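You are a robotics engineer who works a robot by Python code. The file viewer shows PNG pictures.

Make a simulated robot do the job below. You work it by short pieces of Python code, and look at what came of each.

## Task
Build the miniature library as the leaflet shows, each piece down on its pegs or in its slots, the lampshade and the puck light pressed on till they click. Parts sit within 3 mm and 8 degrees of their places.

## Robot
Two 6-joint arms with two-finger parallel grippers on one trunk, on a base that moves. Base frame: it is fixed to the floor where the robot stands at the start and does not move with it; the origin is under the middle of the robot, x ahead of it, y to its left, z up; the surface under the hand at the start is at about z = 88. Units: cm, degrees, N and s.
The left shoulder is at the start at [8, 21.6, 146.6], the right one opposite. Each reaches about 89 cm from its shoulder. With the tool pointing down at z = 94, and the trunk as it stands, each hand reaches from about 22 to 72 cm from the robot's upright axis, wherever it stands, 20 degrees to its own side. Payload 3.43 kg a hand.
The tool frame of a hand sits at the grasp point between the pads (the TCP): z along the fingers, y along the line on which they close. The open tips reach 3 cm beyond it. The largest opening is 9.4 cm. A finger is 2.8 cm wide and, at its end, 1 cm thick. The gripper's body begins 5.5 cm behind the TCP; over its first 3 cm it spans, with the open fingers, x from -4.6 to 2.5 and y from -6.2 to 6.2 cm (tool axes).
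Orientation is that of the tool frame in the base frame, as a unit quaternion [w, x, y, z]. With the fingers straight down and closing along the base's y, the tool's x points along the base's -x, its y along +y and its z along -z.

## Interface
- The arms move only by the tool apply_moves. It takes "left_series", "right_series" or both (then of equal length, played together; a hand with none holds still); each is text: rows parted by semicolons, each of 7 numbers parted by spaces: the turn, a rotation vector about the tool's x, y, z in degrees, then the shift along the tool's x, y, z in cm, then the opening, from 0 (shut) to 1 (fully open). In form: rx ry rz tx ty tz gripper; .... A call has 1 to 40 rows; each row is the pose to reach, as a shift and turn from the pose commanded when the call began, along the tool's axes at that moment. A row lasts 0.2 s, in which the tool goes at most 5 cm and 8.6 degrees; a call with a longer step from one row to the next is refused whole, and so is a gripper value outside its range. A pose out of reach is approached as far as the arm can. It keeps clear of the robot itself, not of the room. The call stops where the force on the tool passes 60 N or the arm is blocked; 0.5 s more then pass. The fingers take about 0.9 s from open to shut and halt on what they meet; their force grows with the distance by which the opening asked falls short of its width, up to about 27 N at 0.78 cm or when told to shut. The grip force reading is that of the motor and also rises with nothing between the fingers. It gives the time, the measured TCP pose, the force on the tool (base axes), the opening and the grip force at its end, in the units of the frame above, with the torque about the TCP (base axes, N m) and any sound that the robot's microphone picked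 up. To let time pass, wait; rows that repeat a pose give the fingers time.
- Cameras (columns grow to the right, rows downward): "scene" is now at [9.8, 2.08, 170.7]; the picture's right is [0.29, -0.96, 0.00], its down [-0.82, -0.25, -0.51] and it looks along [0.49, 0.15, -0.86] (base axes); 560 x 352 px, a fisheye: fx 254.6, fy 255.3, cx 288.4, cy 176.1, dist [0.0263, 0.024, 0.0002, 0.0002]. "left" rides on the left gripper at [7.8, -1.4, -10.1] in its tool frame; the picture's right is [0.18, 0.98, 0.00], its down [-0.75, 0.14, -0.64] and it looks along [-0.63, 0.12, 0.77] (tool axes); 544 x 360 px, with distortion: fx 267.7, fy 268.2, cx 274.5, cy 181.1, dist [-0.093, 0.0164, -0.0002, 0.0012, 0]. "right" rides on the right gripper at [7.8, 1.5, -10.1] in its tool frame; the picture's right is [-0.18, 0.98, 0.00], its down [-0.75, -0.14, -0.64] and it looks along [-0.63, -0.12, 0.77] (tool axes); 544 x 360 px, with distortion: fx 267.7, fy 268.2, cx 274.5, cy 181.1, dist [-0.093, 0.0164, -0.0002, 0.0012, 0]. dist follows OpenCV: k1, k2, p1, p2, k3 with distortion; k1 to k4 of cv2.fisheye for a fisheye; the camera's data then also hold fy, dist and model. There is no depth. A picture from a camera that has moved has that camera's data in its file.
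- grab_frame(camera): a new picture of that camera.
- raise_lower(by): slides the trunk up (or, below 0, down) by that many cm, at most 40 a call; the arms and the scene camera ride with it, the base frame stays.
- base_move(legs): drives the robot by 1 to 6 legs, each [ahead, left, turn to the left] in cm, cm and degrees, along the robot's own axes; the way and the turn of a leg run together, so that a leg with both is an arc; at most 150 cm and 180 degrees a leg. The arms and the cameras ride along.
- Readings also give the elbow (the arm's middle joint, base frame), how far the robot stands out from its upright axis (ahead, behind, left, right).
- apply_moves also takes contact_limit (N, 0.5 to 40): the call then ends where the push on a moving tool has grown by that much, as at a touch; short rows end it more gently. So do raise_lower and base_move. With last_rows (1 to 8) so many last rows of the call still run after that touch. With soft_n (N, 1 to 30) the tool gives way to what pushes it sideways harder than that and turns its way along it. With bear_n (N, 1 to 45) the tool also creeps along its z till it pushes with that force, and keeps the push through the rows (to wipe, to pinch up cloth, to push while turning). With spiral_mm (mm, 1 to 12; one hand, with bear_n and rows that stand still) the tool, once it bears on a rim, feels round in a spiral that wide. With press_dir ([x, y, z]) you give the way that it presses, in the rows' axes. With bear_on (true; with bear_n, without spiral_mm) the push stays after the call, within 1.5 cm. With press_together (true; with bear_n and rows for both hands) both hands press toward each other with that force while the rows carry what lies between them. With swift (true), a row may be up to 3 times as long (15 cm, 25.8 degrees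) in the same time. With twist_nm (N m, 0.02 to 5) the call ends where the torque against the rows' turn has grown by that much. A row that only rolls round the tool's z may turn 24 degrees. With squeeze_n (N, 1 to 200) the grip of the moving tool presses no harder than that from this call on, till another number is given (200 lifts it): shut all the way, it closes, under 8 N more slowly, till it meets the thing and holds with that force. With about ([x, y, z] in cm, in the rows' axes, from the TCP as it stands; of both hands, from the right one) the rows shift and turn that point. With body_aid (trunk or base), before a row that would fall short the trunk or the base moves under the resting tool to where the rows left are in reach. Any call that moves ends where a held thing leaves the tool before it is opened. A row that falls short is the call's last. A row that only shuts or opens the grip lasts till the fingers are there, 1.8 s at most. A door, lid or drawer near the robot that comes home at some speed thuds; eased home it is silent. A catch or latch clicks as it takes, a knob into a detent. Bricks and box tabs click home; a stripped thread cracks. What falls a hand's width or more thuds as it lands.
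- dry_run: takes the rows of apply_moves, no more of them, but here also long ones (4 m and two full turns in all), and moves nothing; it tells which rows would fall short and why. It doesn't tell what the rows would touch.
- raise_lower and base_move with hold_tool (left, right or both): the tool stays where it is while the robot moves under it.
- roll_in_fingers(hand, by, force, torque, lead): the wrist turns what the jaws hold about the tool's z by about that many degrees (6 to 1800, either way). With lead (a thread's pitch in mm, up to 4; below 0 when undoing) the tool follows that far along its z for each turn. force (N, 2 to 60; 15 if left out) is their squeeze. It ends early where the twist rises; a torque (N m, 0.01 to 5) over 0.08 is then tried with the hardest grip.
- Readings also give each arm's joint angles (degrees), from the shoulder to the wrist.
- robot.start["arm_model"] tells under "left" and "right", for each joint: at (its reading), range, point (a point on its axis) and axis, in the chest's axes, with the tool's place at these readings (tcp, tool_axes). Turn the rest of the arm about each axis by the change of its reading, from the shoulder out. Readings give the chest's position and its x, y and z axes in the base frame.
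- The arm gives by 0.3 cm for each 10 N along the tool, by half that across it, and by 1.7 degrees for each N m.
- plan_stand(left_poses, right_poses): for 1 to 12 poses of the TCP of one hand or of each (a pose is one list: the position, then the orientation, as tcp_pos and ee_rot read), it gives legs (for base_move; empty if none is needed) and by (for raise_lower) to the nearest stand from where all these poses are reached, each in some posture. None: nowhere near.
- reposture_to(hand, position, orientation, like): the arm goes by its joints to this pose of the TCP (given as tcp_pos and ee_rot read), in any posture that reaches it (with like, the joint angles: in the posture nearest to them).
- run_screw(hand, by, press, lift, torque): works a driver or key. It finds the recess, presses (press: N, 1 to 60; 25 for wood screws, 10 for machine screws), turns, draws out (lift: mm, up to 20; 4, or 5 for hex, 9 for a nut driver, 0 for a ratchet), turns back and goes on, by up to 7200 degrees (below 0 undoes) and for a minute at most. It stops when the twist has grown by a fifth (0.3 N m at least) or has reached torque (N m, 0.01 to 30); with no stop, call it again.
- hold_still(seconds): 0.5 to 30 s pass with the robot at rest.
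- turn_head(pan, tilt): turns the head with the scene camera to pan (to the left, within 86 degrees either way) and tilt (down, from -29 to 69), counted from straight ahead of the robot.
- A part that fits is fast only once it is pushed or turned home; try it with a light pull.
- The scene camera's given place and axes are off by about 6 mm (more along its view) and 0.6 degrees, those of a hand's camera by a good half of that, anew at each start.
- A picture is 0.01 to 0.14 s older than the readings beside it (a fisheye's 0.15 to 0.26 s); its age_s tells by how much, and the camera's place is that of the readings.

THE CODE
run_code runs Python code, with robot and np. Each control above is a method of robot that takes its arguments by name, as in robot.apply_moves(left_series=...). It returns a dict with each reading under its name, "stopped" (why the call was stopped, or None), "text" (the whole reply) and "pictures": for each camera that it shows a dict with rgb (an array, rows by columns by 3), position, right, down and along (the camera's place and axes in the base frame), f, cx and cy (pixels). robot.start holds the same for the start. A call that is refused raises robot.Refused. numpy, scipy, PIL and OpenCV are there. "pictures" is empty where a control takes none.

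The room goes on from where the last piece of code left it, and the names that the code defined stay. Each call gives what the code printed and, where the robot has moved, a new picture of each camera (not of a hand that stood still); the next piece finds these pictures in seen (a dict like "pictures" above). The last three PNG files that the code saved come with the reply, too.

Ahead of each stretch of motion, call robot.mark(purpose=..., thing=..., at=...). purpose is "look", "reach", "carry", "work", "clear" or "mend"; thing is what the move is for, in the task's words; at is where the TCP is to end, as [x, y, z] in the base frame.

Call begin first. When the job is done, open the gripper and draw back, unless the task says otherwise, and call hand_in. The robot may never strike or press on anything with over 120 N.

Request:
begin()

```text
The code runs in /workdir/runs/start0.
clock: 0.0
left_tcp_pos: [45.64, 33.81, 99.87]
left_ee_rot: [0.0, 0.0, 1.0, 0.0]
left_contact_force: [0.3, -0.5, 0.0]
left_wrist_torque: [-0.01, 0.01, 0.02]
left_gripper_width: 9.42
left_grip_force: 0.1
left_joint angles: [17.9, 8.3, 0.0, 105.3, 0.0, -113.5, -17.9]
left_elbow: [16.24, 24.38, 111.06]
right_tcp_pos: [46.02, -2.78, 99.99]
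right_ee_rot: [0.0, -0.001, 1.0, 0.0]
right_contact_force: [0.2, -0.1, 0.1]
right_wrist_torque: [-0.06, -0.03, -0.02]
right_gripper_width: 9.39
right_grip_force: 0.1
right_joint angles: [-26.3, 12.6, 0.0, 99.4, 0.0, -112.1, 26.3]
right_elbow: [18.34, -16.51, 112.02]
trunk travel left (down, up): [-79.7, 4.3]
robot x, y, heading: [0.08, 0.12, 0.0]
stands out: [51.1, 33.2, 39.9, 30.9]
chest position: [0.02, 0.09, 146.44]
chest axes: [[1.0, 0.0, -0.0002], [0.0, 1.0, -0.0001], [0.0002, 0.0001, 1.0]]
head pan, tilt: [17.0, 59.0]
at 0 s; pictures: scene, right, left
```

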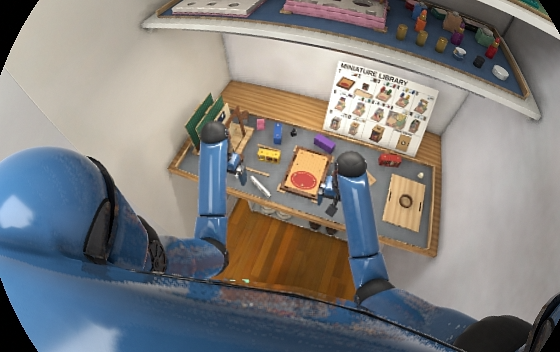

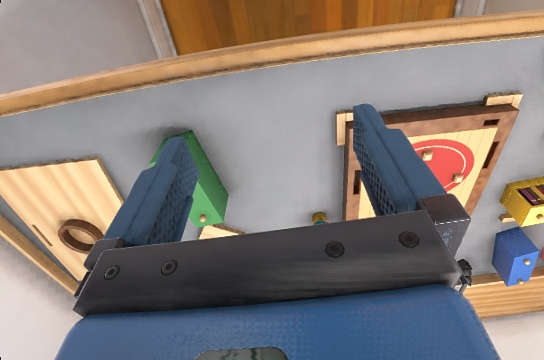

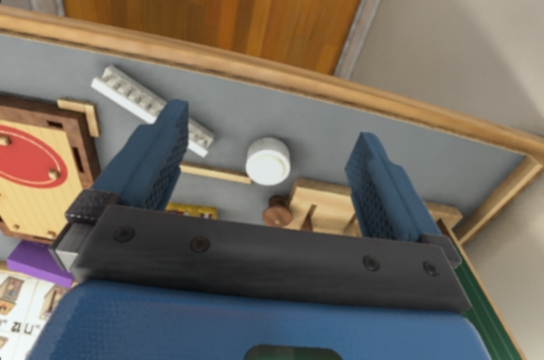

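```python
from PIL import Image
import cv2, os
print(os.getcwd())
print(robot.start.keys())
for k,v in robot.start['pictures'].items():
    print(k,{a:(b if a!='rgb' else b.shape) for a,b in v.items()})
print(robot.start['arm_model'])
def save(img,name,s=1,box=None):
    if isinstance(img,dict): img=img['rgb']
    if box: img=img[box[1]:box[3],box[0]:box[2]]
    im=cv2.resize(np.ascontiguousarray(img),None,fx=s,fy=s,interpolation=cv2.INTER_CUBIC)
    Image.fromarray(im).save(name)
P=robot.start['pictures']
save(P['scene'],'a.png',4,(150,40,460,270))
save(P['scene'],'b.png',8,(315,50,445,165))
```

```text
/workdir/runs/start0
dict_keys(['stopped', 'text', 'clock', 'left_tcp_pos', 'left_ee_rot', 'left_contact_force', 'left_wrist_torque', 'left_gripper_width', 'left_grip_force', 'left_joint angles', 'left_elbow', 'right_tcp_pos', 'right_ee_rot', 'right_contact_force', 'right_wrist_torque', 'right_gripper_width', 'right_grip_force', 'right_joint angles', 'right_elbow', 'trunk travel left (down, up)', 'robot x, y, heading', 'stands out', 'chest position', 'chest axes', 'head pan, tilt', 'pictures', 'arm_model'])
scene {'position': array([  9.8 ,   2.08, 170.7 ]), 'right': array([ 0.2928, -0.9562,  0.    ]), 'down': array([-0.82  , -0.2511, -0.5144]), 'along': array([ 0.4918,  0.1506, -0.8576]), 'f': 254.6, 'cx': 288.4, 'cy': 176.1, 'fy': 255.3, 'dist': array([0.0263, 0.024 , 0.0002, 0.0002]), 'model': 'fisheye', 'age_s': 0.232, 'rgb': (352, 560, 3)}
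right {'position': array([ 38.37,  -1.27, 110.12]), 'right': array([1.849e-01, 9.827e-01, 4.000e-04]), 'down': array([ 0.7542, -0.1421,  0.6411]), 'along': array([ 0.6301, -0.1182, -0.7675]), 'f': 267.7, 'cx': 274.5, 'cy': 181.1, 'fy': 268.2, 'dist': array([-0.093 ,  0.0164, -0.0002,  0.0012,  0.    ]), 'model': 'radial', 'age_s': 0.022, 'rgb': (360, 544, 3)}
left {'position': array([ 37.86,  32.13, 110.05]), 'right': array([-1.852e-01,  9.827e-01,  7.000e-04]), 'down': array([0.7531, 0.1414, 0.6424]), 'along': array([ 0.6312,  0.1195, -0.7664]), 'f': 267.7, 'cx': 274.5, 'cy': 181.1, 'fy': 268.2, 'dist': array([-0.093 ,  0.0164, -0.0002,  0.0012,  0.    ]), 'model': 'radial', 'age_s': 0.022, 'rgb': (360, 544, 3)}
{'left': {'at': [17.91, 8.25, 0.0, 105.28, 0.0, -113.53, -17.91], 'range': [[-107.0, 107.0], [-66.0, 124.0], [0.0, 0.0], [2.0, 147.0], [-164.0, 164.0], [-115.0, 115.0], [-172.0, 172.0]], 'point': [[7.97, 21.55, 10.21], [7.97, 21.55, 0.02], [9.46, 22.03, -10.74], [16.41, 24.28, -35.31], [26.69, 27.6, -34.65], [45.52, 33.69, -26.02], [45.52, 33.69, -33.02]], 'axis': [[-0.0002, -0.0001, 1.0], [0.3075, -0.9515, 0.0], [0.0, 0.0, 0.0], [0.3075, -0.9515, 0.0], [-0.8723, -0.2819, -0.3995], [0.3076, -0.9515, 0.0], [-0.0002, -0.0001, 1.0]], 'slides': [False, False, False, False, False, False, False], 'tcp': [45.53, 33.69, -46.52], 'tool_axes': [[-1.0, -0.0001, -0.0002], [-0.0001, 1.0, 0.0001], [0.0002, 0.0001, -1.0]]}, 'right': {'at': [-26.26, 12.63, 0.0, 99.44, 0.0, -112.08, 26.26], 'range': [[-107.0, 107.0], [-66.0, 124.0], [0.0, 0.0], [2.0, 147.0], [-164.0, 164.0], [-115.0, 115.0], [-172.0, 172.0]], 'point': [[7.97, -21.57, 10.21], [7.97, -21.57, 0.02], [10.11, -20.52, -10.59], [18.33, -16.46, -34.53], [28.02, -11.68, -34.14], [45.96, -2.83, -26.02], [45.96, -2.83, -33.02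]], 'axis': [[0.0002, 0.0001, -1.0], [0.4425, -0.8968, 0.0], [0.0, 0.0, 0.0], [0.4425, -0.8968, 0.0], [0.831, 0.41, 0.376], [0.4424, -0.8968, 0.0001], [0.0002, 0.0, -1.0]], 'slides': [False, False, False, False, False, False, False], 'tcp': [45.97, -2.83, -46.52], 'tool_axes': [[-1.0, 0.0, -0.0002], [0.0, 1.0, 0.0], [0.0002, 0.0, -1.0]]}}
at 0 s; pictures: a.png, b.png
```

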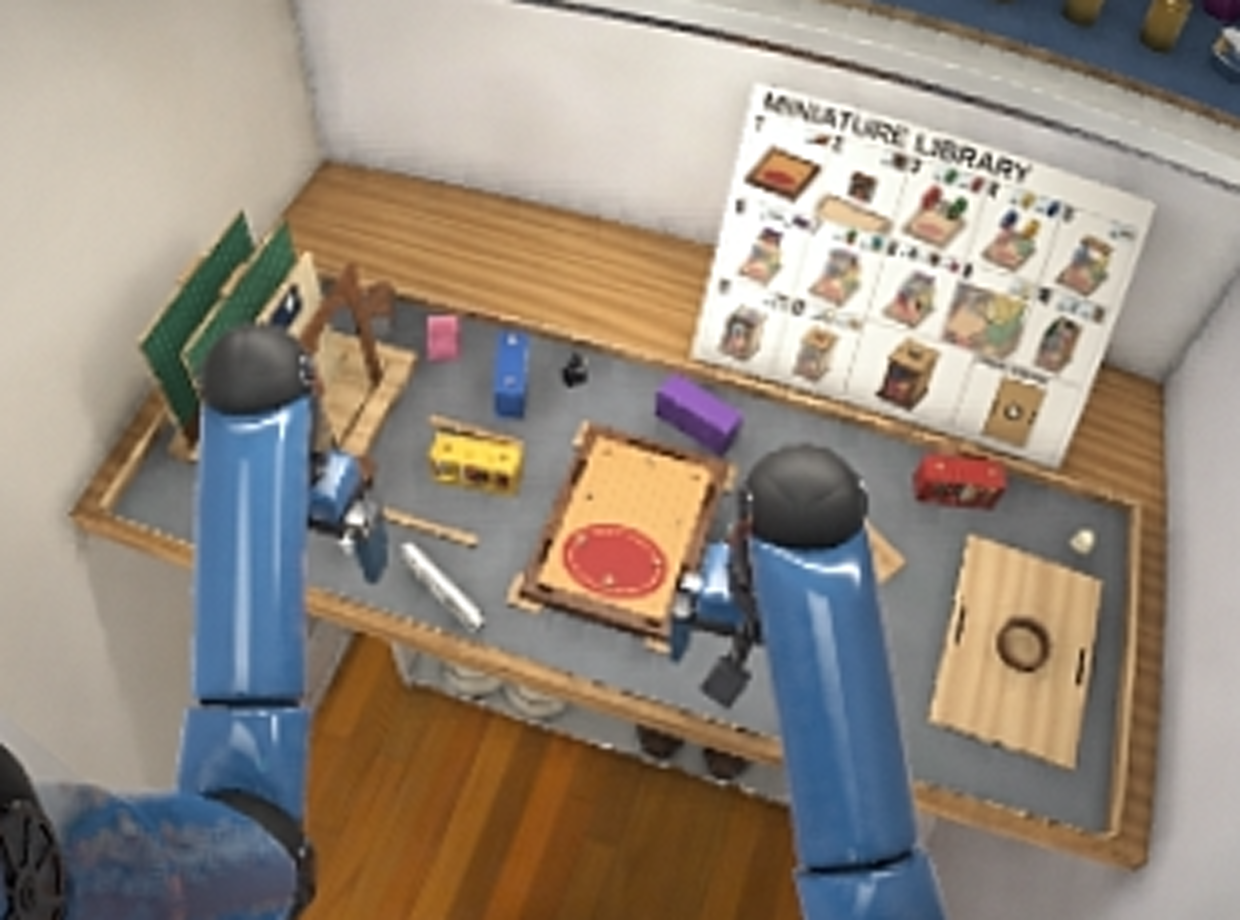

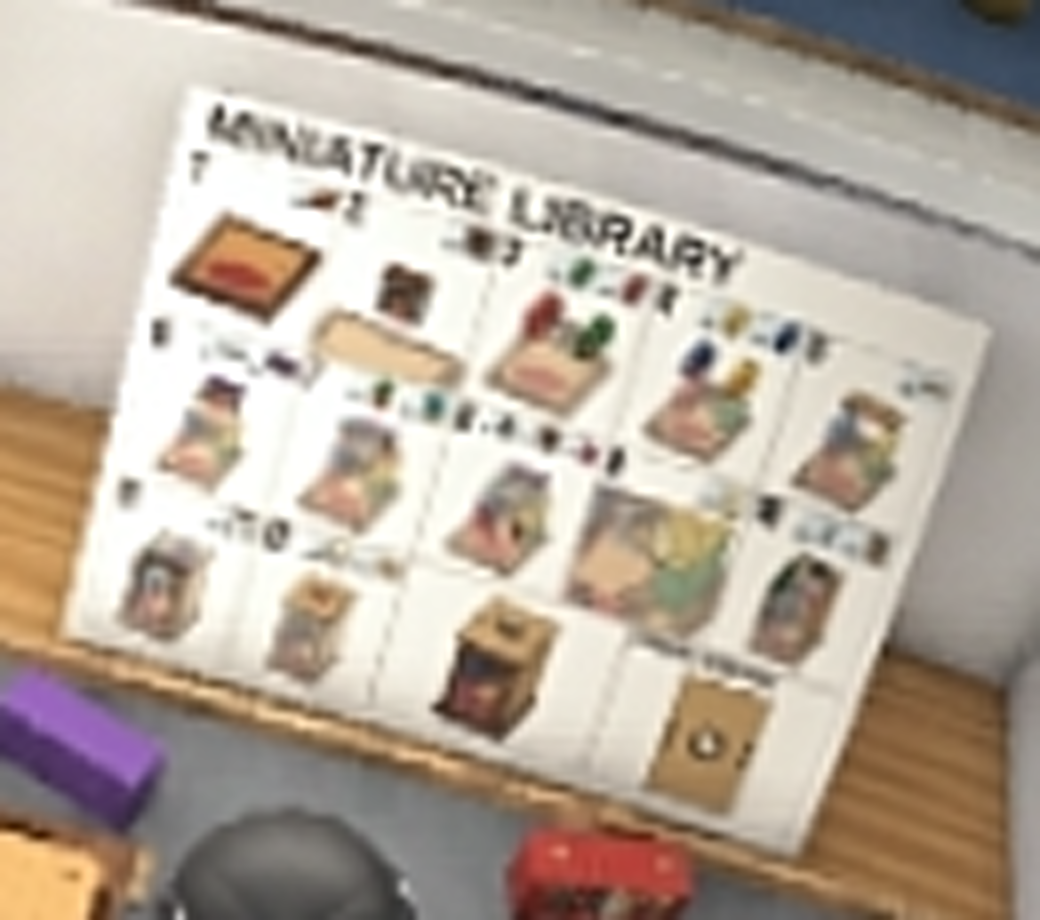

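```python
from scipy.spatial.transform import Rotation as Rot
np.set_printoptions(precision=2,suppress=True,linewidth=160)
def Kof(p): return np.array([[p['f'],0,p['cx']],[0,p['fy'],p['cy']],[0,0,1.]])
def Rof(p): return np.array([p['right'],p['down'],p['along']]).T
def ray(p,uv):
    uv=np.array(uv,float).reshape(-1,1,2)
    if p['model']=='fisheye': n=cv2.fisheye.undistortPoints(uv,Kof(p),np.array(p['dist'],float))
    else: n=cv2.undistortPointsIter(uv,Kof(p),np.array(p['dist'],float),None,None,(3,50,1e-9))
    n=n.reshape(-1,2); d=np.c_[n,np.ones(len(n))]@Rof(p).T
    return d/np.linalg.norm(d,axis=1)[:,None]
def onz(p,uv,z):
    d=ray(p,uv); o=np.array(p['position']); t=(z-o[2])/d[:,2]
    return (o+d*t[:,None]).squeeze()
def proj(p,X):
    X=np.array(X,float).reshape(-1,3); c=(X-p['position'])@Rof(p)
    if p['model']=='fisheye': uv,_=cv2.fisheye.projectPoints(c.reshape(-1,1,3),np.zeros(3),np.zeros(3),Kof(p),np.array(p['dist'],float))
    else: uv,_=cv2.projectPoints(c,np.zeros(3),np.zeros(3),Kof(p),np.array(p['dist'],float))
    return uv.reshape(-1,2).squeeze()
def tri(obs):
    A=np.zeros((3,3));b=np.zeros(3)
    for p,uv in obs:
        d=ray(p,uv)[0];M=np.eye(3)-np.outer(d,d);A+=M;b+=M@p['position']
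    X=np.linalg.solve(A,b)
    return X,[np.round(np.linalg.norm(proj(p,X)-uv),1) for p,uv in obs]
S=P['scene']
def sc(x,y): return (150+x/4,40+y/4)
for n,(x,y) in dict(leafBL=(695,358),leafBR=(1060,465),base_nl=(520,592),base_nr=(665,637),base_fl=(588,425),base_fr=(727,460),trayNL=(78,515),trayNR=(1145,865),trayFR=(1140,505),deskFL=(325,163),deskFR=(1165,380),roof=(1020,645),red=(960,485),purple=(698,415),yellow=(475,465),blue=(510,380),pink=(442,340),black=(574,372),white=(440,585),shade=(1082,542),rack=(350,400)).items():
    print(n,onz(S,sc(x,y),88))
for z in (100,105,110,115): print(z,onz(S,sc(757,85),z),onz(S,sc(1152,205),z))
print('shelf');
for z in (125,130,135,140): print(z,onz(S,[(143,27),(330,50),(540,118)],z))
save(P['right'],'a.png',2.5);save(P['left'],'b.png',2.5);save(S,'c.png',2.5)
```

```text
leafBL [84.15  8.83 88.  ]
leafBR [ 82.79 -32.8   88.  ]
base_nl [51.44 18.07 88.  ]
base_nr [50.87  4.13 88.  ]
base_fl [71.84 17.4  88.  ]
base_fr [71.8   2.79 88.  ]
trayNL [46.21 64.65 88.  ]
trayNR [ 40.79 -43.87  88.  ]
trayFR [ 80.53 -42.58  88.  ]
deskFL [104.32  62.55  88.  ]
deskFR [100.79 -47.05  88.  ]
roof [ 59.58 -29.23  88.  ]
red [ 76.37 -21.5   88.  ]
purple [76.53  6.85 88.  ]
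yellow [63.73 26.79 88.  ]
blue [75.22 26.94 88.  ]
pink [78.55 35.93 88.  ]
black [78.26 20.77 88.  ]
white [49.94 25.41 88.  ]
shade [ 73.48 -35.51  88.  ]
rack [67.88 42.35 88.  ]
100 [120.69   9.8  100.  ] [117.83 -41.27 100.  ]
105 [112.85   9.25 105.  ] [110.19 -38.2  105.  ]
110 [105.     8.71 110.  ] [102.55 -35.14 110.  ]
115 [ 97.16   8.16 115.  ] [ 94.91 -32.07 115.  ]
shelf
125 [[ 93.36  98.46 125.  ]
 [ 87.34  11.17 125.  ]
 [ 87.73 -72.49 125.  ]]
130 [[ 84.22  87.91 130.  ]
 [ 78.86  10.17 130.  ]
 [ 79.2  -64.33 130.  ]]
135 [[ 75.08  77.37 135.  ]
 [ 70.37   9.18 135.  ]
 [ 70.68 -56.17 135.  ]]
140 [[ 65.94  66.82 140.  ]
 [ 61.89   8.19 140.  ]
 [ 62.15 -48.01 140.  ]]
at 0 s; pictures: a.png, b.png, c.png
```

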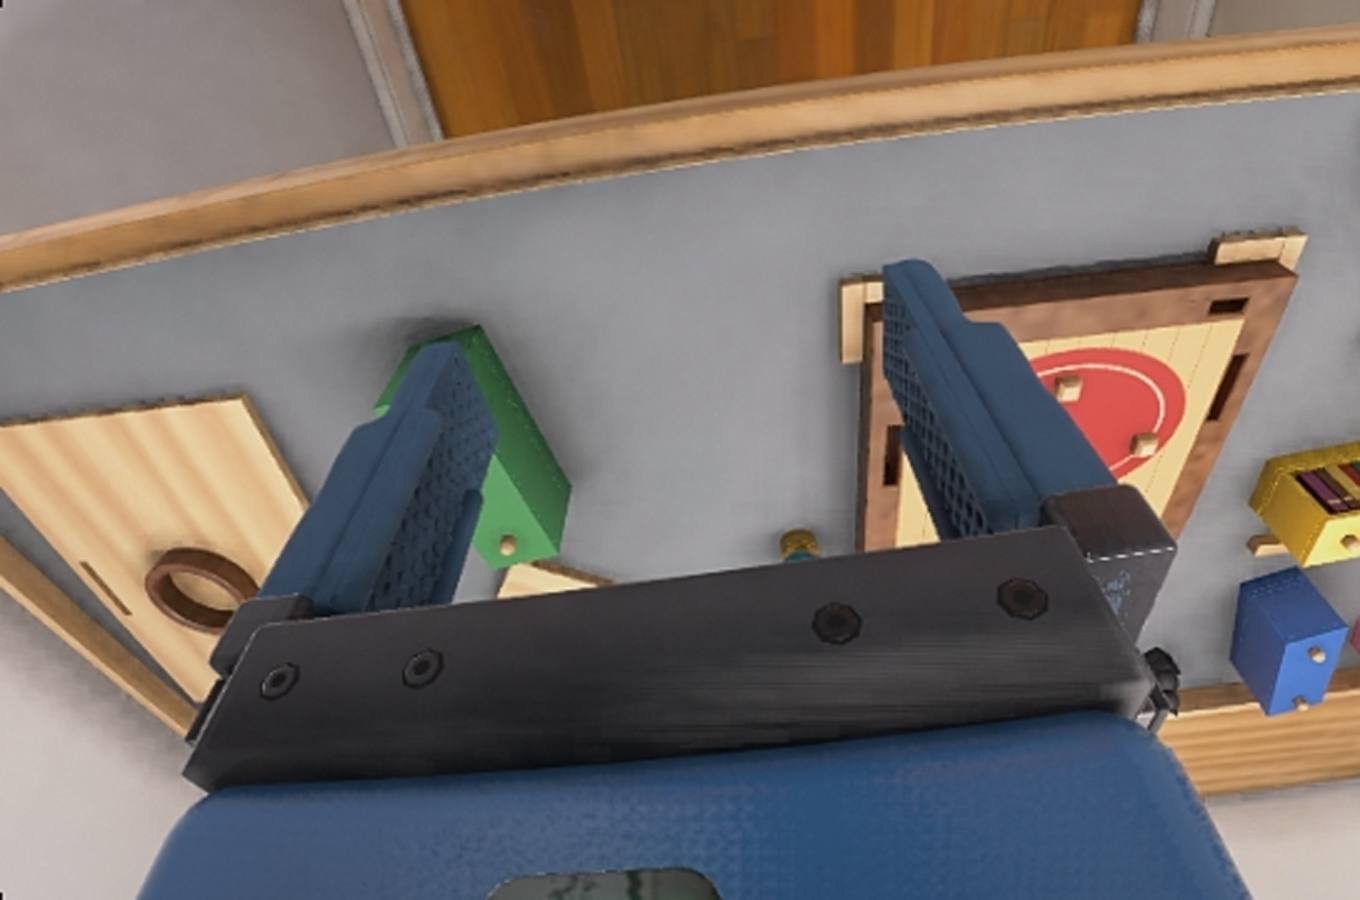

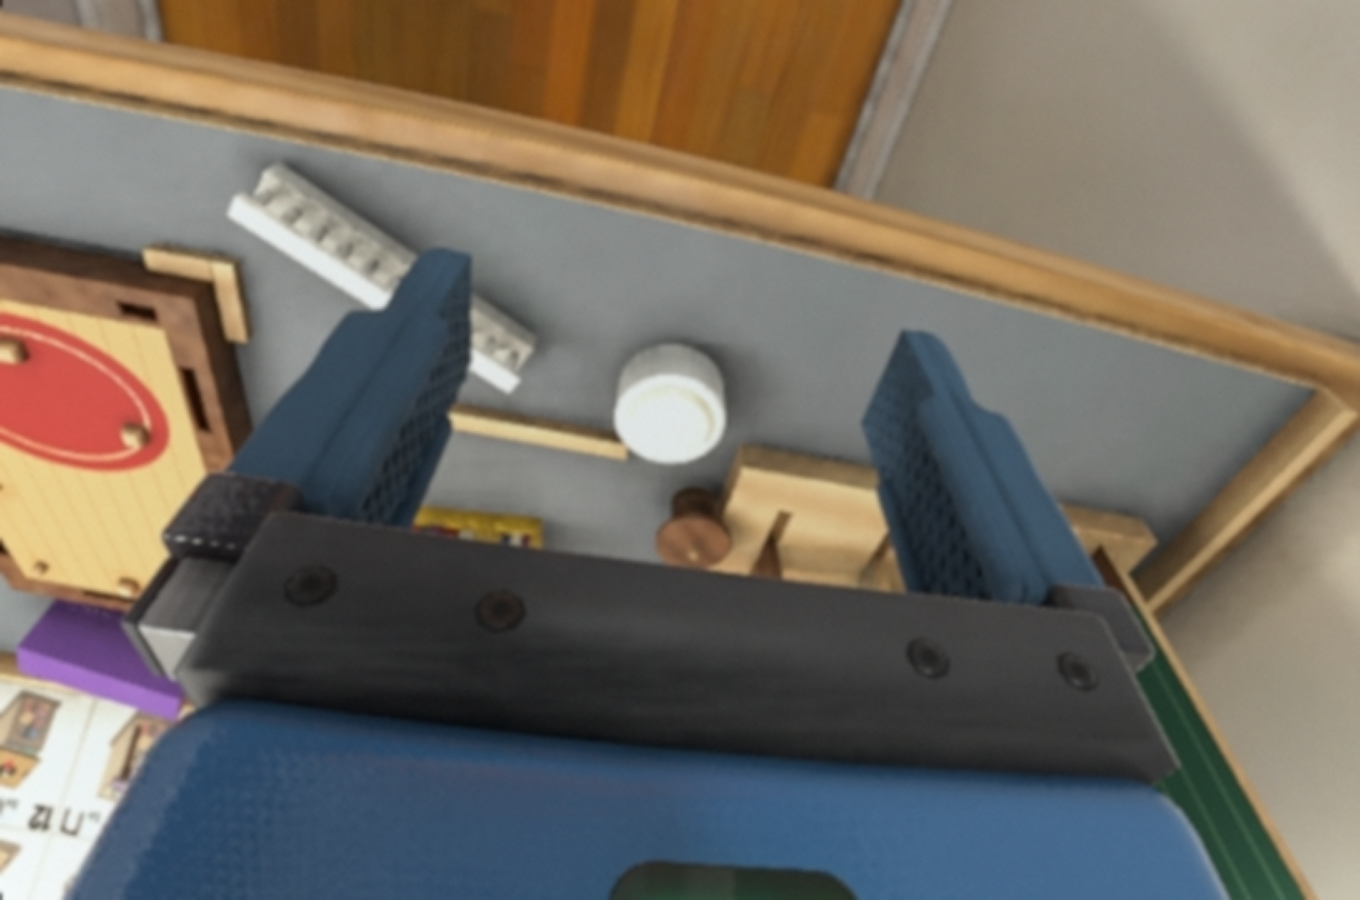

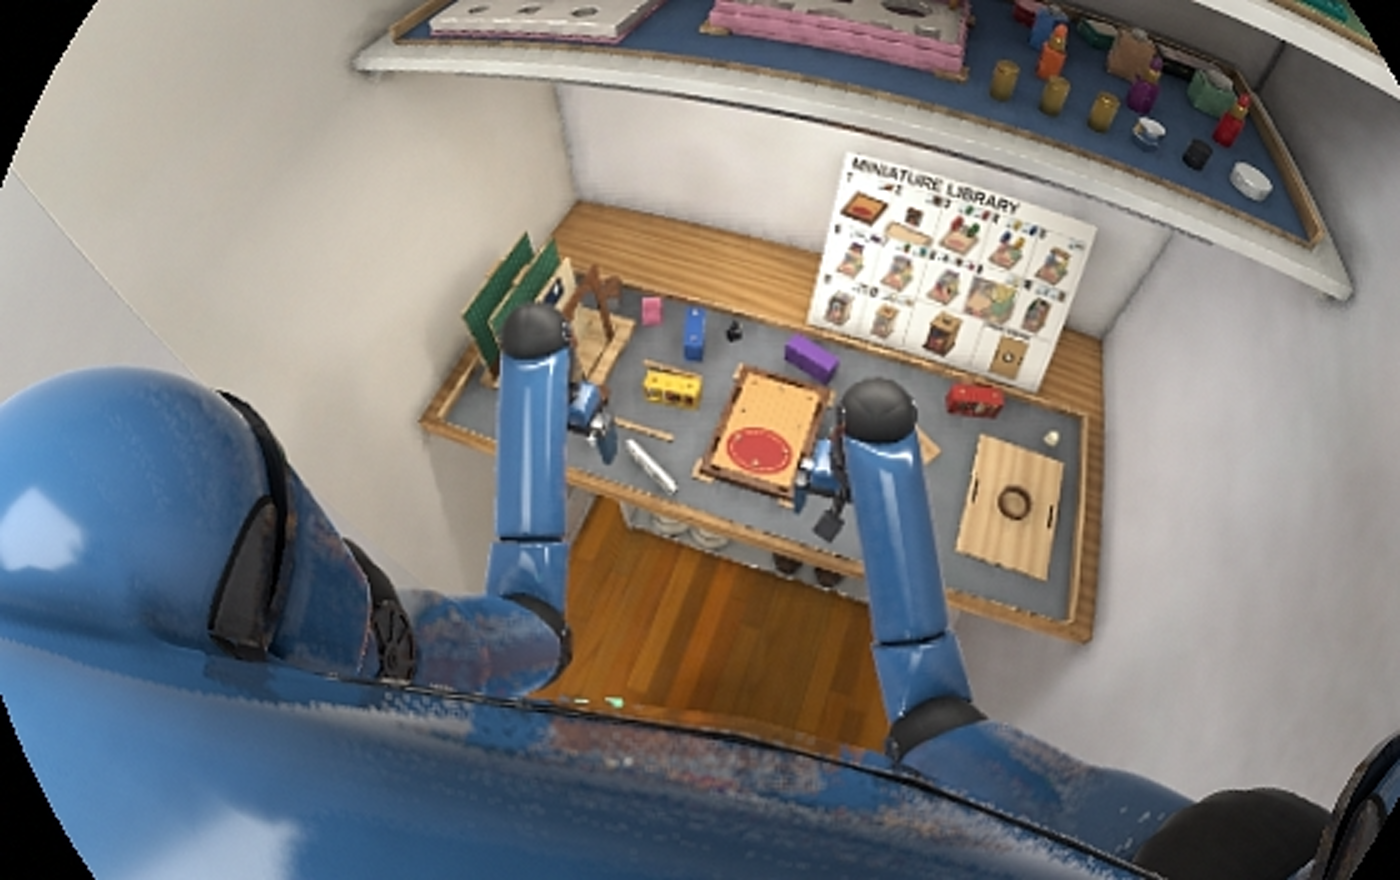

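```python
from scipy.spatial.transform import Slerp
import pickle
ST=dict(robot.start)
GR={'left':1.0,'right':1.0}
PICS=[]
def upd(r):
    for k,v in r.items():
        if k!='pictures': ST[k]=v
    return r
def q2R(q): return Rot.from_quat([q[1],q[2],q[3],q[0]]).as_matrix()
def R2q(R):
    q=Rot.from_matrix(R).as_quat(); return [q[3],q[0],q[1],q[2]]
def pose(h): return np.array(ST[h+'_tcp_pos'],float),q2R(ST[h+'_ee_rot'])
R0=np.diag([-1.,1,-1])
def Rz(a): return Rot.from_euler('z',a,degrees=True).as_matrix()
def Ry(a): return Rot.from_euler('y',a,degrees=True).as_matrix()
def Rx(a): return Rot.from_euler('x',a,degrees=True).as_matrix()
def ori(yaw=0,pitch=0,roll=0):
    # pitch>0: fingers lean forward (along the yawed x); roll about yawed x
    return Rz(yaw)@Rx(roll)@Ry(-pitch)@R0
def path(h,wps,v=4.0,w=7.5,n=None,smooth=True):
    # wps: list of (pos,R,grip); returns list of (pos,R,g) rows
    p0,Ra=pose(h); Ps=[p0];Rs=[Ra];Gs=[GR[h]]
    for wp in wps:
        p,R,g=(list(wp)+[None,None])[:3]
        Ps.append(Ps[-1] if p is None else np.array(p,float));Rs.append(Rs[-1] if R is None else R);Gs.append(Gs[-1] if g is None else g)
    c=[0]
    for i in range(1,len(Ps)):
        a=np.degrees(Rot.from_matrix(Rs[i-1].T@Rs[i]).magnitude())
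        c.append(c[-1]+max(np.linalg.norm(Ps[i]-Ps[i-1])/v,a/w,abs(Gs[i]-Gs[i-1])*3,0.05))
    c=np.array(c);N=n or max(1,int(np.ceil(c[-1]+(1 if smooth and c[-1]>2 else 0))))
    if smooth and N>3:
        wt=np.ones(N);wt[0]=.6;wt[-1]=.45
        if n is None and wt.sum()<c[-1]: wt=np.r_[wt[0],1,wt[1:]]
        t=np.cumsum(wt)/wt.sum()*c[-1]
    else: t=np.linspace(0,c[-1],N+1)[1:]
    t=np.clip(t,0,c[-1]);sl=Slerp(c,Rot.from_matrix(np.array(Rs)))
    Ps=np.array(Ps)
    return [(np.array([np.interp(x,c,Ps[:,k]) for k in range(3)]),sl(x).as_matrix(),float(np.interp(x,c,Gs))) for x in t]
def series(h,rows):
    p0,Ra=pose(h);out=[]
    for p,R,g in rows:
        rv=np.degrees(Rot.from_matrix(Ra.T@R).as_rotvec());t=Ra.T@(p-p0)
        out.append(' '.join('%.3f'%x for x in [*rv,*t,min(1,max(0,g))]))
    return '; '.join(out)
def brief(r,hs):
    for h in hs:
        p,R=pose(h);d=Rot.from_matrix(R@R0.T).as_euler('ZXY',degrees=True)
        print(h,'p',p,'yaw/roll/pitch',d*[1,1,-1],'F',r.get(h+'_contact_force'),'T',r.get(h+'_wrist_torque'),'w',r.get(h+'_gripper_width'),'gf',r.get(h+'_grip_force'))
    ex=[l for l in r['text'].split('\n') if not l.startswith(('left_','right_','trunk travel','robot x','stands out','chest','head pan','clock'))]
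    print('  t',r.get('clock'),'stopped:',r['stopped'],ex)
def go(h,wps,v=4.0,w=7.5,n=None,dry=False,smooth=True,quiet=False,**kw):
    rows=path(h,wps,v,w,n,smooth)
    if dry:
        r=robot.dry_run(**{h+'_series':series(h,rows)});print(len(rows),r['text']);return r
    r=upd(robot.apply_moves(**{h+'_series':series(h,rows)},**kw));GR[h]=rows[-1][2]
    if not quiet: brief(r,[h])
    return r
def go2(wl,wr,v=4.0,w=7.5,dry=False,**kw):
    n=max(len(path('left',wl,v,w)),len(path('right',wr,v,w)))+1
    a=path('left',wl,v,w,n);b=path('right',wr,v,w,n)
    if dry:
        r=robot.dry_run(left_series=series('left',a),right_series=series('right',b));print(n,r['text']);return r
    r=upd(robot.apply_moves(left_series=series('left',a),right_series=series('right',b),**kw));GR['left']=a[-1][2];GR['right']=b[-1][2]
    brief(r,['left','right']);return r
def snap(cam,n=1):
    ims=[]
    for i in range(n):
        r=robot.grab_frame(camera=cam);p=dict(r['pictures'][cam]);ims.append(p['rgb'].astype(float))
    p['rgb']=np.clip(np.mean(ims,0)+.5,0,255).astype(np.uint8);p['cam']=cam
    if cam!='scene': p['tcp'],p['R']=pose(cam);p['w']=ST[cam+'_gripper_width']
    p['base']=list(ST['robot x, y, heading']);p['id']=len(PICS)
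    PICS.append(p);return p
r=robot.grab_frame(camera='scene');print(r.keys(),r['text'])
for c in ('scene','left','right'): snap(c,4)
go('right',[((60,-10,108),ori(0,25)),((76,-12,107),ori(0,42))],dry=True)
```

```text
dict_keys(['stopped', 'text', 'taken', 'pictures']) taken
10 every row is in reach
at 0 s; pictures: scene
```

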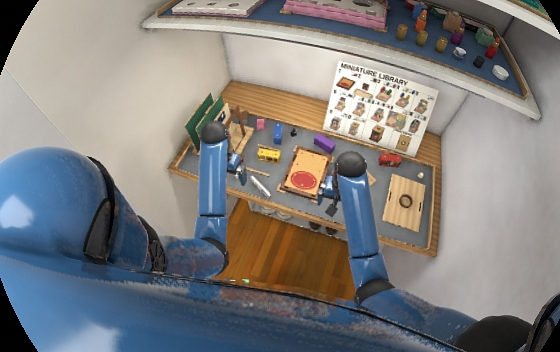

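```python
robot.mark(purpose='look',thing='leaflet',at=[76,-12,107])
go('right',[((61,-12,107),ori(0,12))])
a=snap('right',4);s1=snap('scene',4)
go('right',[((76,-12,107),ori(0,44))])
b=snap('right',6)
def saveR(p,name,s=2.5,box=None):
    img=p['rgb']
    if box: img=img[box[1]:box[3],box[0]:box[2]]
    save(img[::-1,::-1],name,s)
saveR(a,'a.png');saveR(b,'b.png',3)
```

```text
right p [ 60.95 -12.07 107.02] yaw/roll/pitch [ 0.01  0.11 11.93] F [0.3, -0.3, 0.4] T [0.04, -0.01, 0.02] w 9.39 gf 0.0
  t 1.7 stopped: None ["right joints allow a turn about the tool's z of: [160.0, -180.0]"]
right p [ 75.92 -11.86 106.99] yaw/roll/pitch [-0.    0.   43.79] F [-0.2, -0.1, -0.7] T [0.05, -0.01, -0.01] w 9.39 gf 0.0
  t 3.5 stopped: None ["right joints allow a turn about the tool's z of: [160.0, -180.0]"]
at 3 s; pictures: scene, right, a.png, b.png
```

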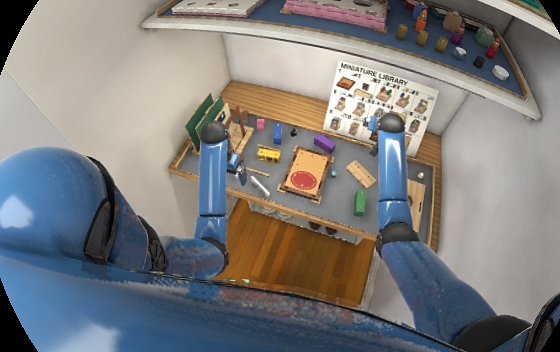

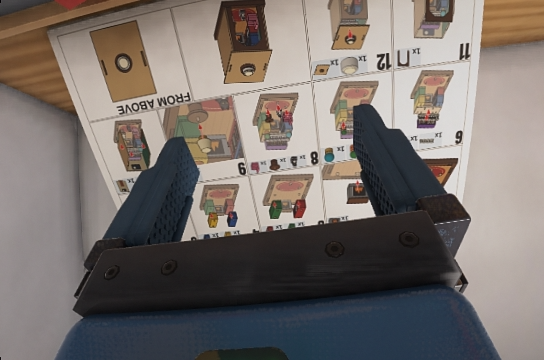

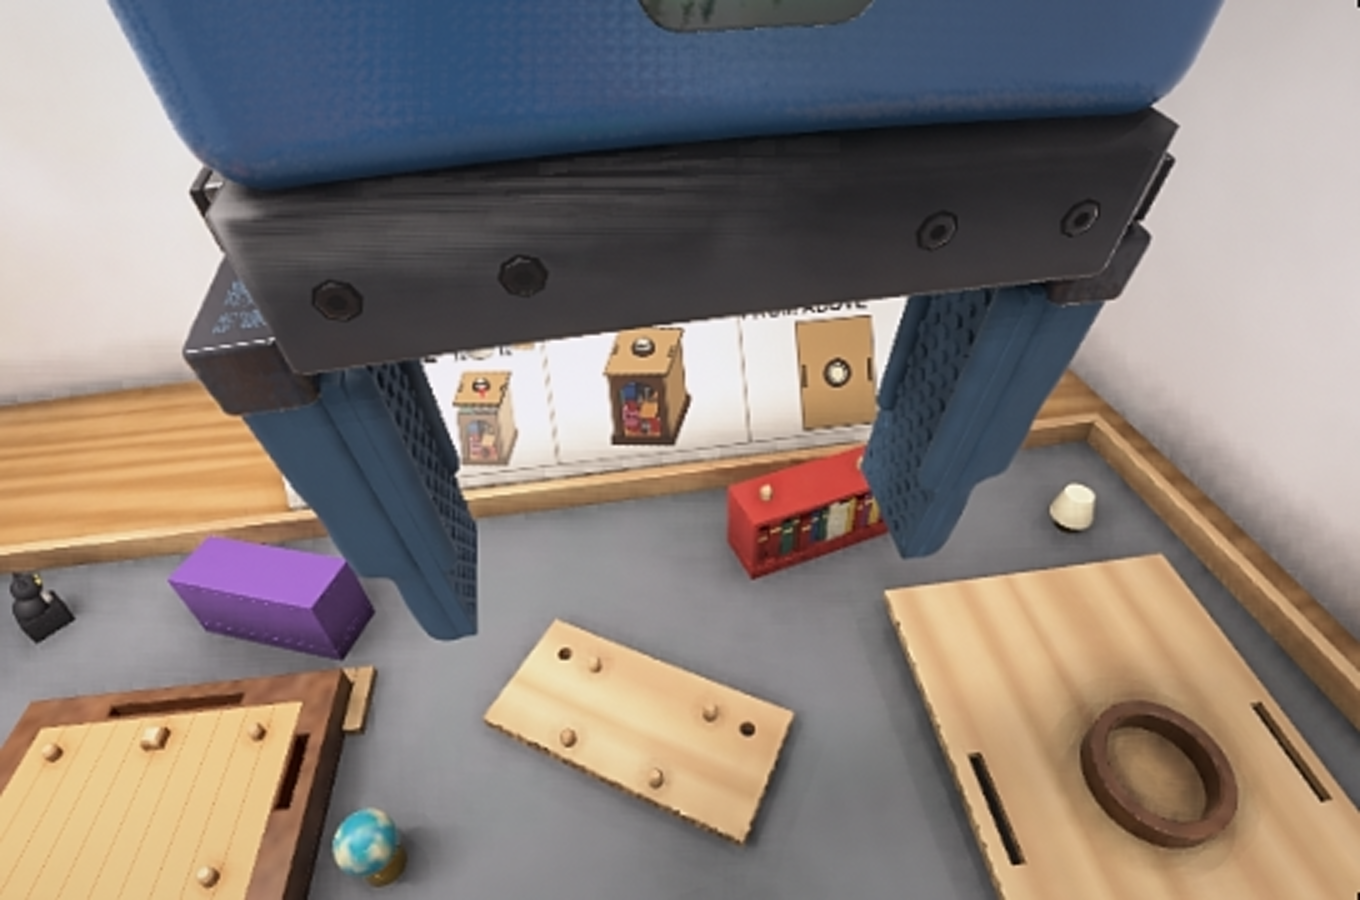

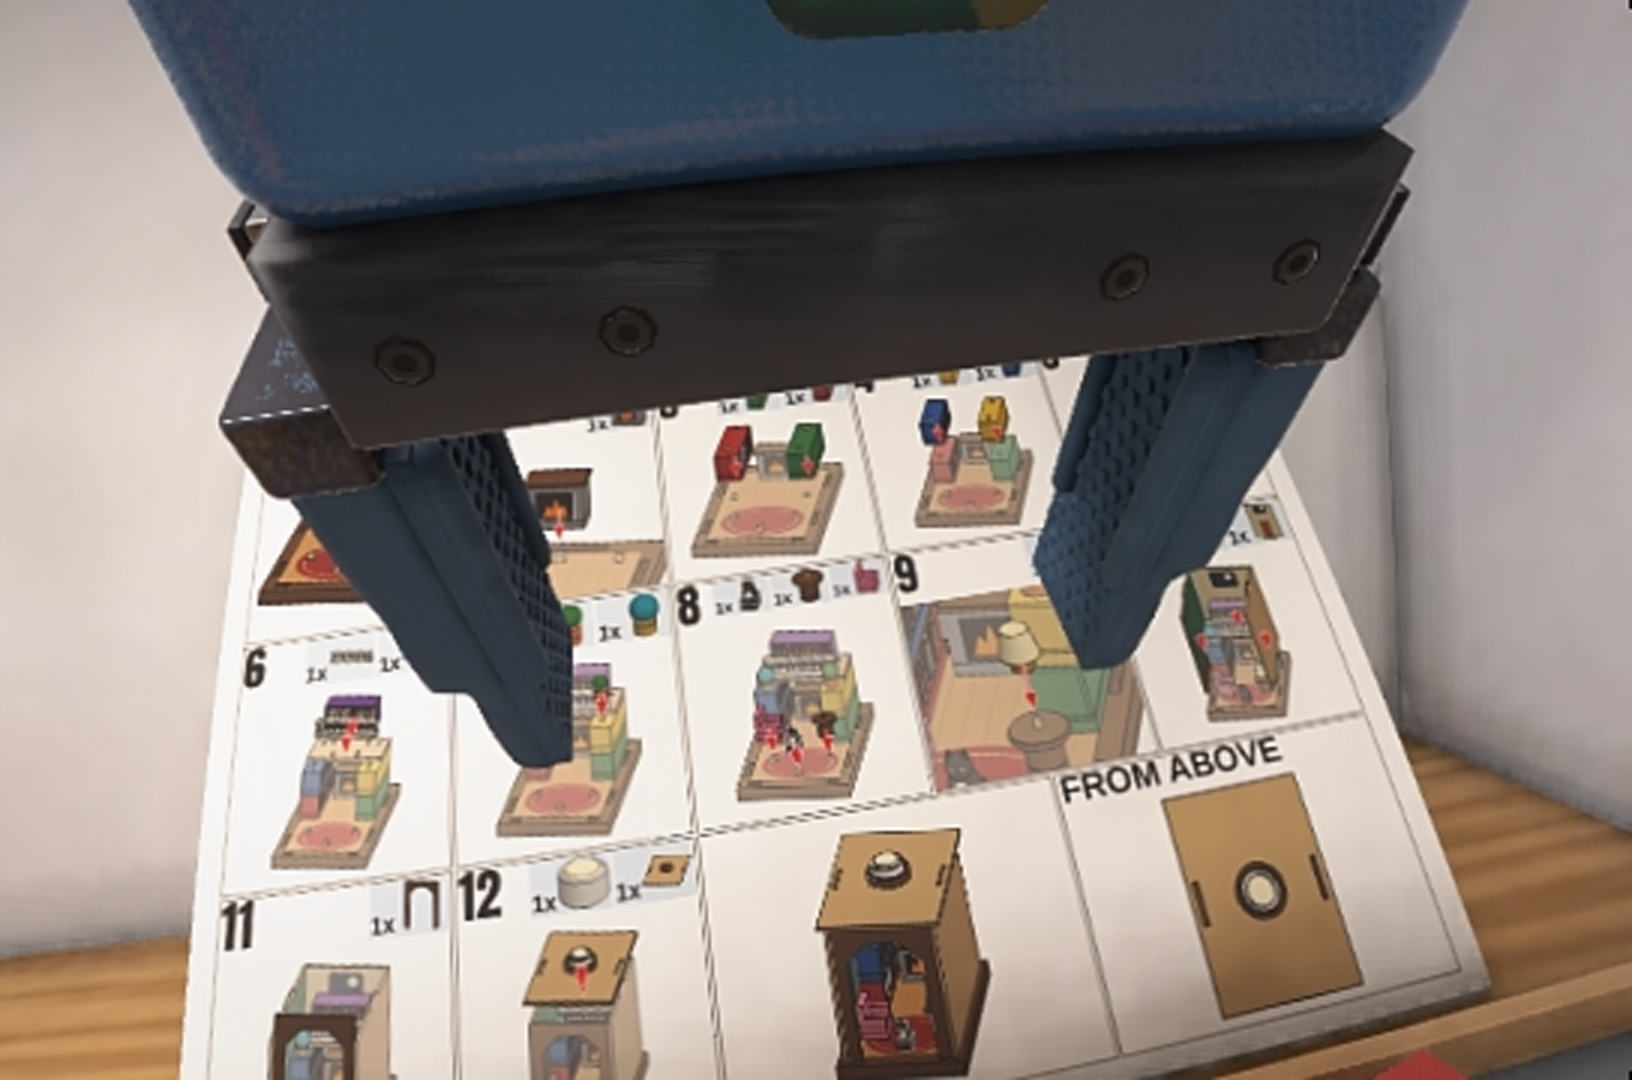

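```python
def uR(x,y,s=2.5,box=(0,0,544,360)): return np.array([box[2]-0.5-x/s,box[3]-0.5-y/s])
def uN(x,y,s,box): return np.array([box[0]+x/s-0.5,box[1]+y/s-0.5])
S0=PICS[0];bx=(315,50,445,165)
pts=[]
for ob in ([(b,uR(1258,890,3)),(a,uR(838,372)),(S0,uN(707,742,8,bx))],
           [(b,uR(885,866,3)),(a,uR(643,346)),(S0,uN(510,625,8,bx))],
           [(b,uR(580,960,3)),(a,uR(481,384)),(S0,uN(320,597,8,bx))],
           [(b,uR(733,450,3)),(S0,uN(543,315,8,bx))],[(b,uR(992,415,3)),(S0,uN(742,378,8,bx))],[(b,uR(353,712,3)),(S0,uN(225,392,8,bx))]):
    X,e=tri(ob);print(X,e);pts.append(X)
pts=np.array(pts);c=pts.mean(0);n=np.linalg.svd(pts-c)[2][2];n*=-np.sign(n[0]);print(c,n)
LC,LN=c,n
def onplane(p,uv,c,n):
    d=ray(p,uv);o=p['position'];return (o+d*(((c-o)@n)/(d@n))[:,None]).squeeze()
for uv in [(190,90),(985,325),(65,635),(800,855)]: print(onplane(S0,uN(*uv,8,bx),c,n))
def warp(p,O,ex,ey,w,h,res):
    xs,ys=np.meshgrid(np.arange(int(w*res))/res,np.arange(int(h*res))/res)
    X=np.array(O)+xs[...,None]*np.array(ex)+ys[...,None]*np.array(ey)
    uv=proj(p,X.reshape(-1,3)).reshape(*xs.shape,2).astype(np.float32)
    cc=(X-p['position'])@Rof(p);bad=(cc[...,2]<0.1)|(np.hypot(cc[...,0],cc[...,1])>1.7*cc[...,2]) if p['model']!='fisheye' else np.zeros(xs.shape,bool)
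    uv[bad]=-10
    return cv2.remap(p['rgb'],uv[...,0],uv[...,1],cv2.INTER_LANCZOS4)
ex=np.cross([0,0,1],n);ex/=np.linalg.norm(ex);ex*=-np.sign(ex[1]);ey=np.cross(ex,n);ey*=-np.sign(ey[2])
LO=onplane(S0,uN(190,90,8,bx),c,n)-ex-ey
save(warp(b,LO,ex,ey,45,32,36),'a.png')
print(LO,ex,ey)
save(snap('scene',6),'b.png',4,(150,40,460,270))
```

```text
[ 82.77 -25.04  94.11] [np.float64(1.9), np.float64(3.3), np.float64(0.9)]
[ 86.09 -14.06  95.41] [np.float64(5.0), np.float64(2.6), np.float64(1.8)]
[87.79 -4.04 92.89] [np.float64(6.0), np.float64(1.8), np.float64(1.9)]
[ 94.52 -11.37 108.82] [np.float64(4.9), np.float64(1.4)]
[ 93.34 -21.54 109.03] [np.float64(3.7), np.float64(1.1)]
[ 92.26   3.45 101.16] [np.float64(5.8), np.float64(1.4)]
[ 89.46 -12.1  100.24] [-0.85  0.16  0.5 ]
[100.9    8.86 112.76]
[ 94.71 -31.63 115.57]
[85.61  9.5  86.6 ]
[ 80.17 -31.39  90.81]
[101.58   9.74 113.62] [-0.19 -0.98  0.  ] [-0.49  0.1  -0.87]
at 3 s; pictures: a.png, b.png
```

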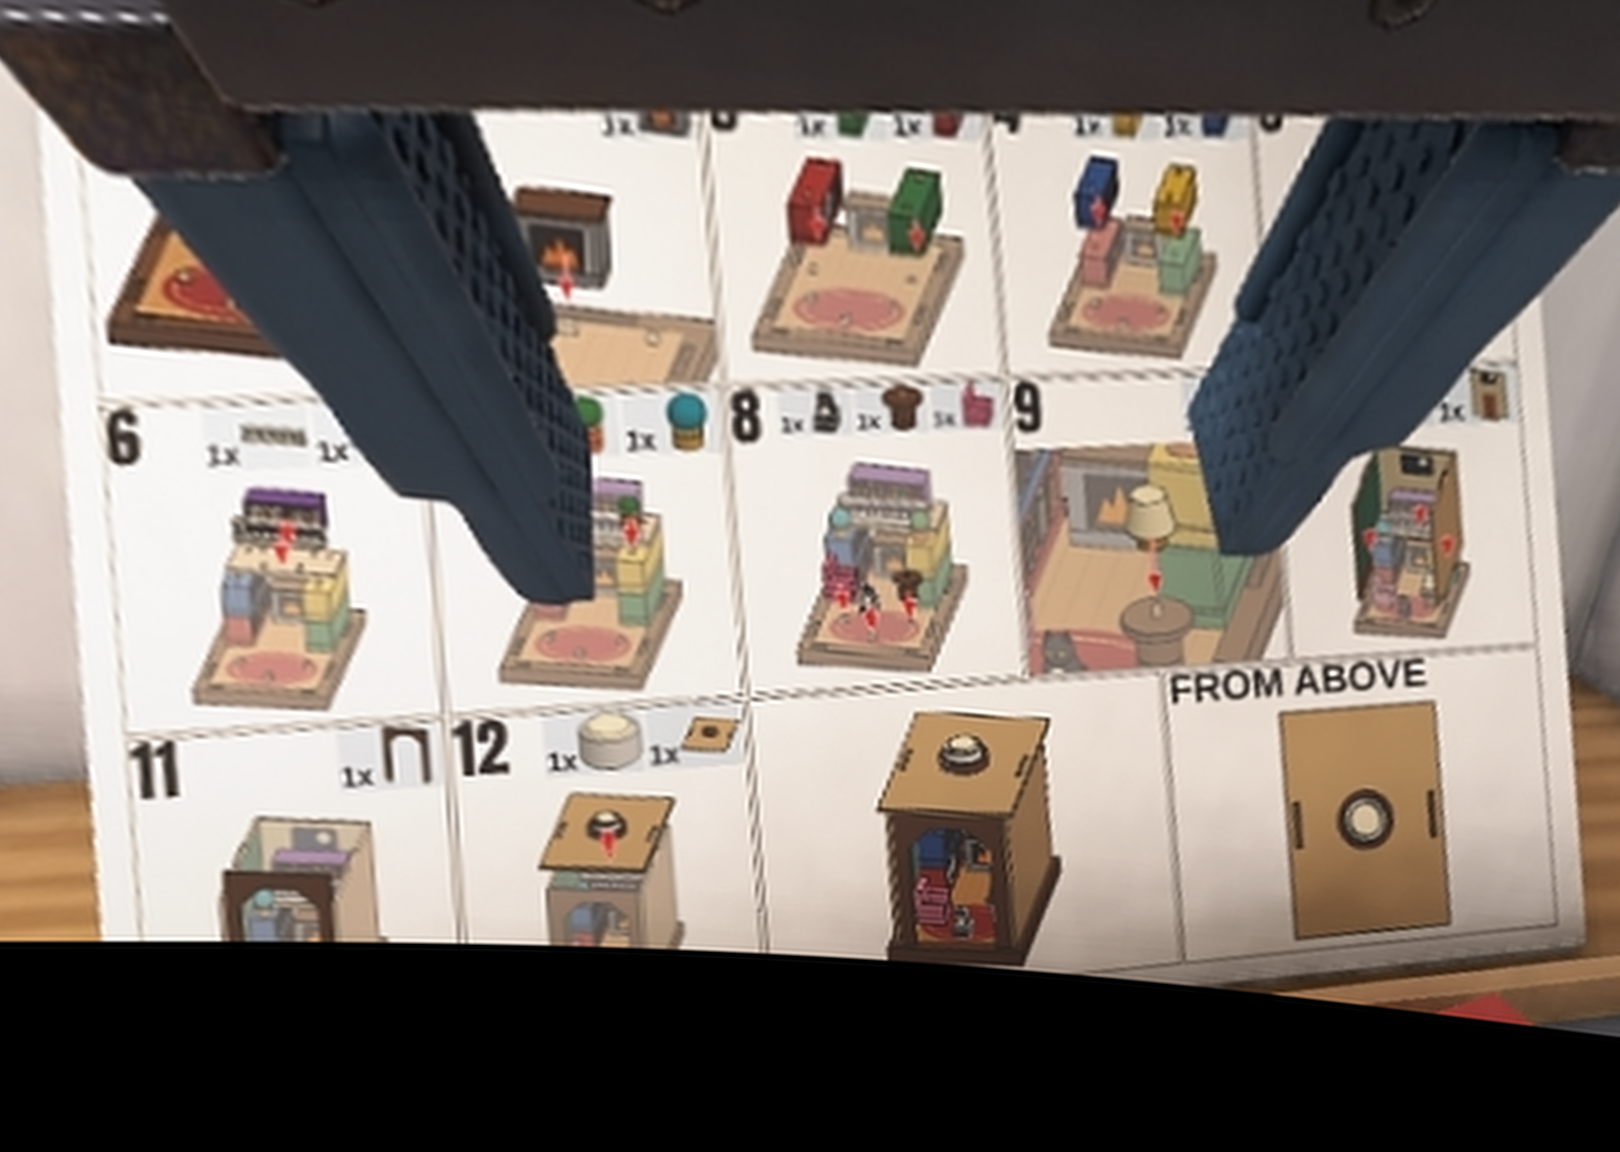

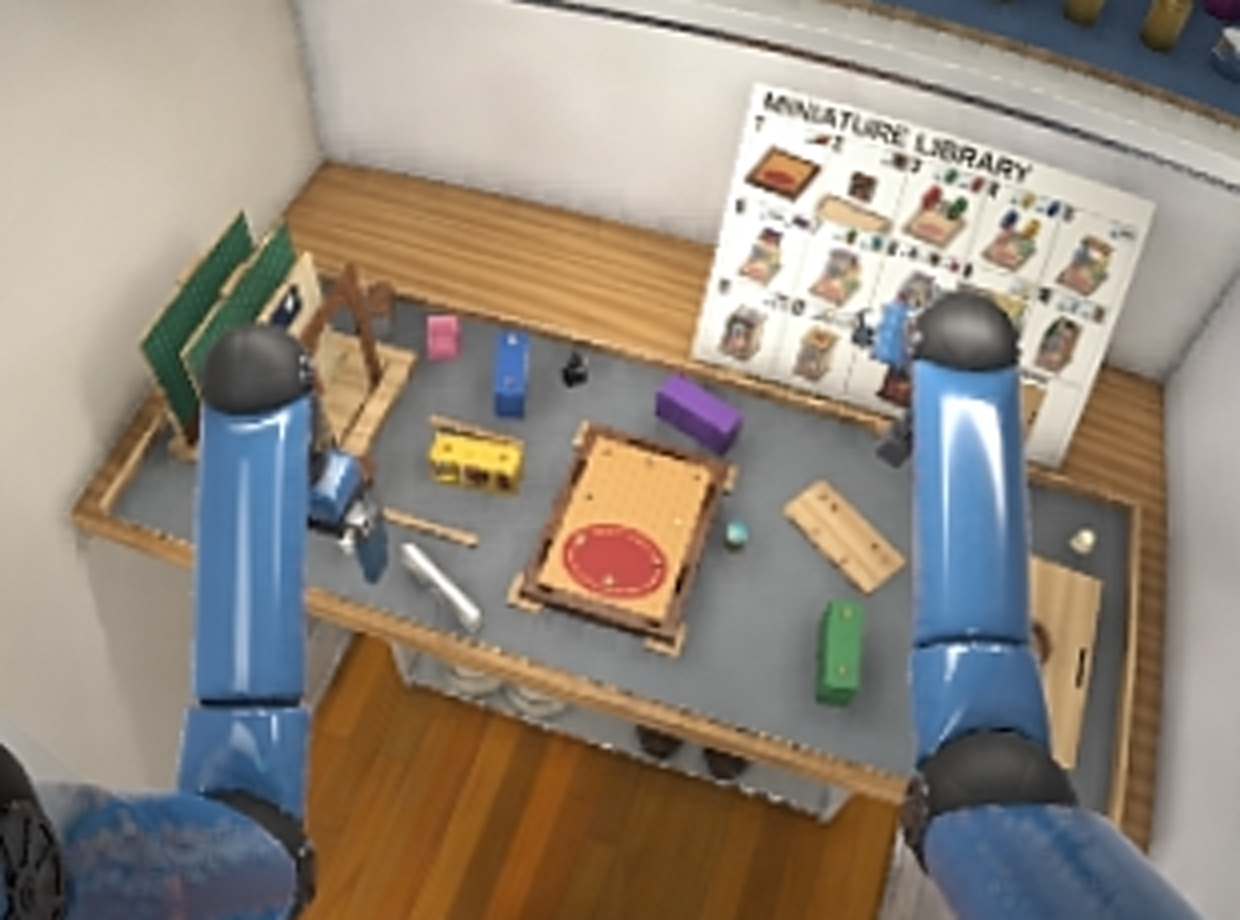

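```python
robot.mark(purpose='look',thing='parts on the left of the tray',at=[58,29,107])
go('left',[((46,29,107),ori(10,16))])
l1=snap('left',4); s2=snap('scene',6)
r=upd(robot.base_move(legs=[[12,0,0]],hold_tool='right'));brief(r,['left','right']);print(r['text'])
l2=snap('left',4); s3=snap('scene',6)
saveR(l1,'a.png');saveR(l2,'b.png');save(s3,'c.png',2.5)
```

```text
left p [ 45.67  28.79 107.16] yaw/roll/pitch [10.05 -0.26 16.03] F [-0.4, -0.6, 0.1] T [0.01, -0.02, -0.01] w 9.42 gf 0.0
  t 4.7 stopped: None ["left joints allow a turn about the tool's z of: [170.0, -170.0]"]
left p [ 57.33  28.72 107.34] yaw/roll/pitch [ 9.93 -0.24 16.01] F [-0.3, 0.2, 0.0] T [0.01, 0.0, 0.01] w 9.42 gf 0.1
right p [ 75.31 -11.86 107.03] yaw/roll/pitch [-0.    0.   43.79] F [-0.4, 1.1, 0.5] T [0.0, -0.03, 0.03] w 9.39 gf 0.1
  t 7.8 stopped: None []
clock: 7.8
left_tcp_pos: [57.33, 28.72, 107.34]
left_ee_rot: [0.139, -0.086, 0.987, 0.01]
left_contact_force: [-0.3, 0.2, 0.0]
left_wrist_torque: [0.01, 0.0, 0.01]
left_gripper_width: 9.42
left_grip_force: 0.1
left_joint angles: [11.0, 2.6, 0.0, 125.0, 0.6, -111.8, -0.8]
left_elbow: [24.9, 22.6, 110.27]
right_tcp_pos: [75.31, -11.86, 107.03]
right_ee_rot: [0.373, 0.0, 0.928, 0.0]
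right_contact_force: [-0.4, 1.1, 0.5]
right_wrist_torque: [0.0, -0.03, 0.03]
right_gripper_width: 9.39
right_grip_force: 0.1
right_joint angles: [-13.1, 13.8, 0.0, 100.3, -9.6, -71.2, 12.7]
right_elbow: [31.23, -18.75, 112.36]
trunk travel left (down, up): [-79.7, 4.3]
robot x, y, heading: [11.8, -0.16, -0.1]
stands out: [66.9, 37.2, 35.1, 30.4]
chest position: [11.6, 0.04, 146.5]
chest axes: [[1.0, 0.0, 0.0005], [0.0, 1.0, 0.0], [-0.0005, 0.0, 1.0]]
head pan, tilt: [17.0, 59.0]
at 8 s; pictures: scene, right, left, a.png, b.png, c.png
```

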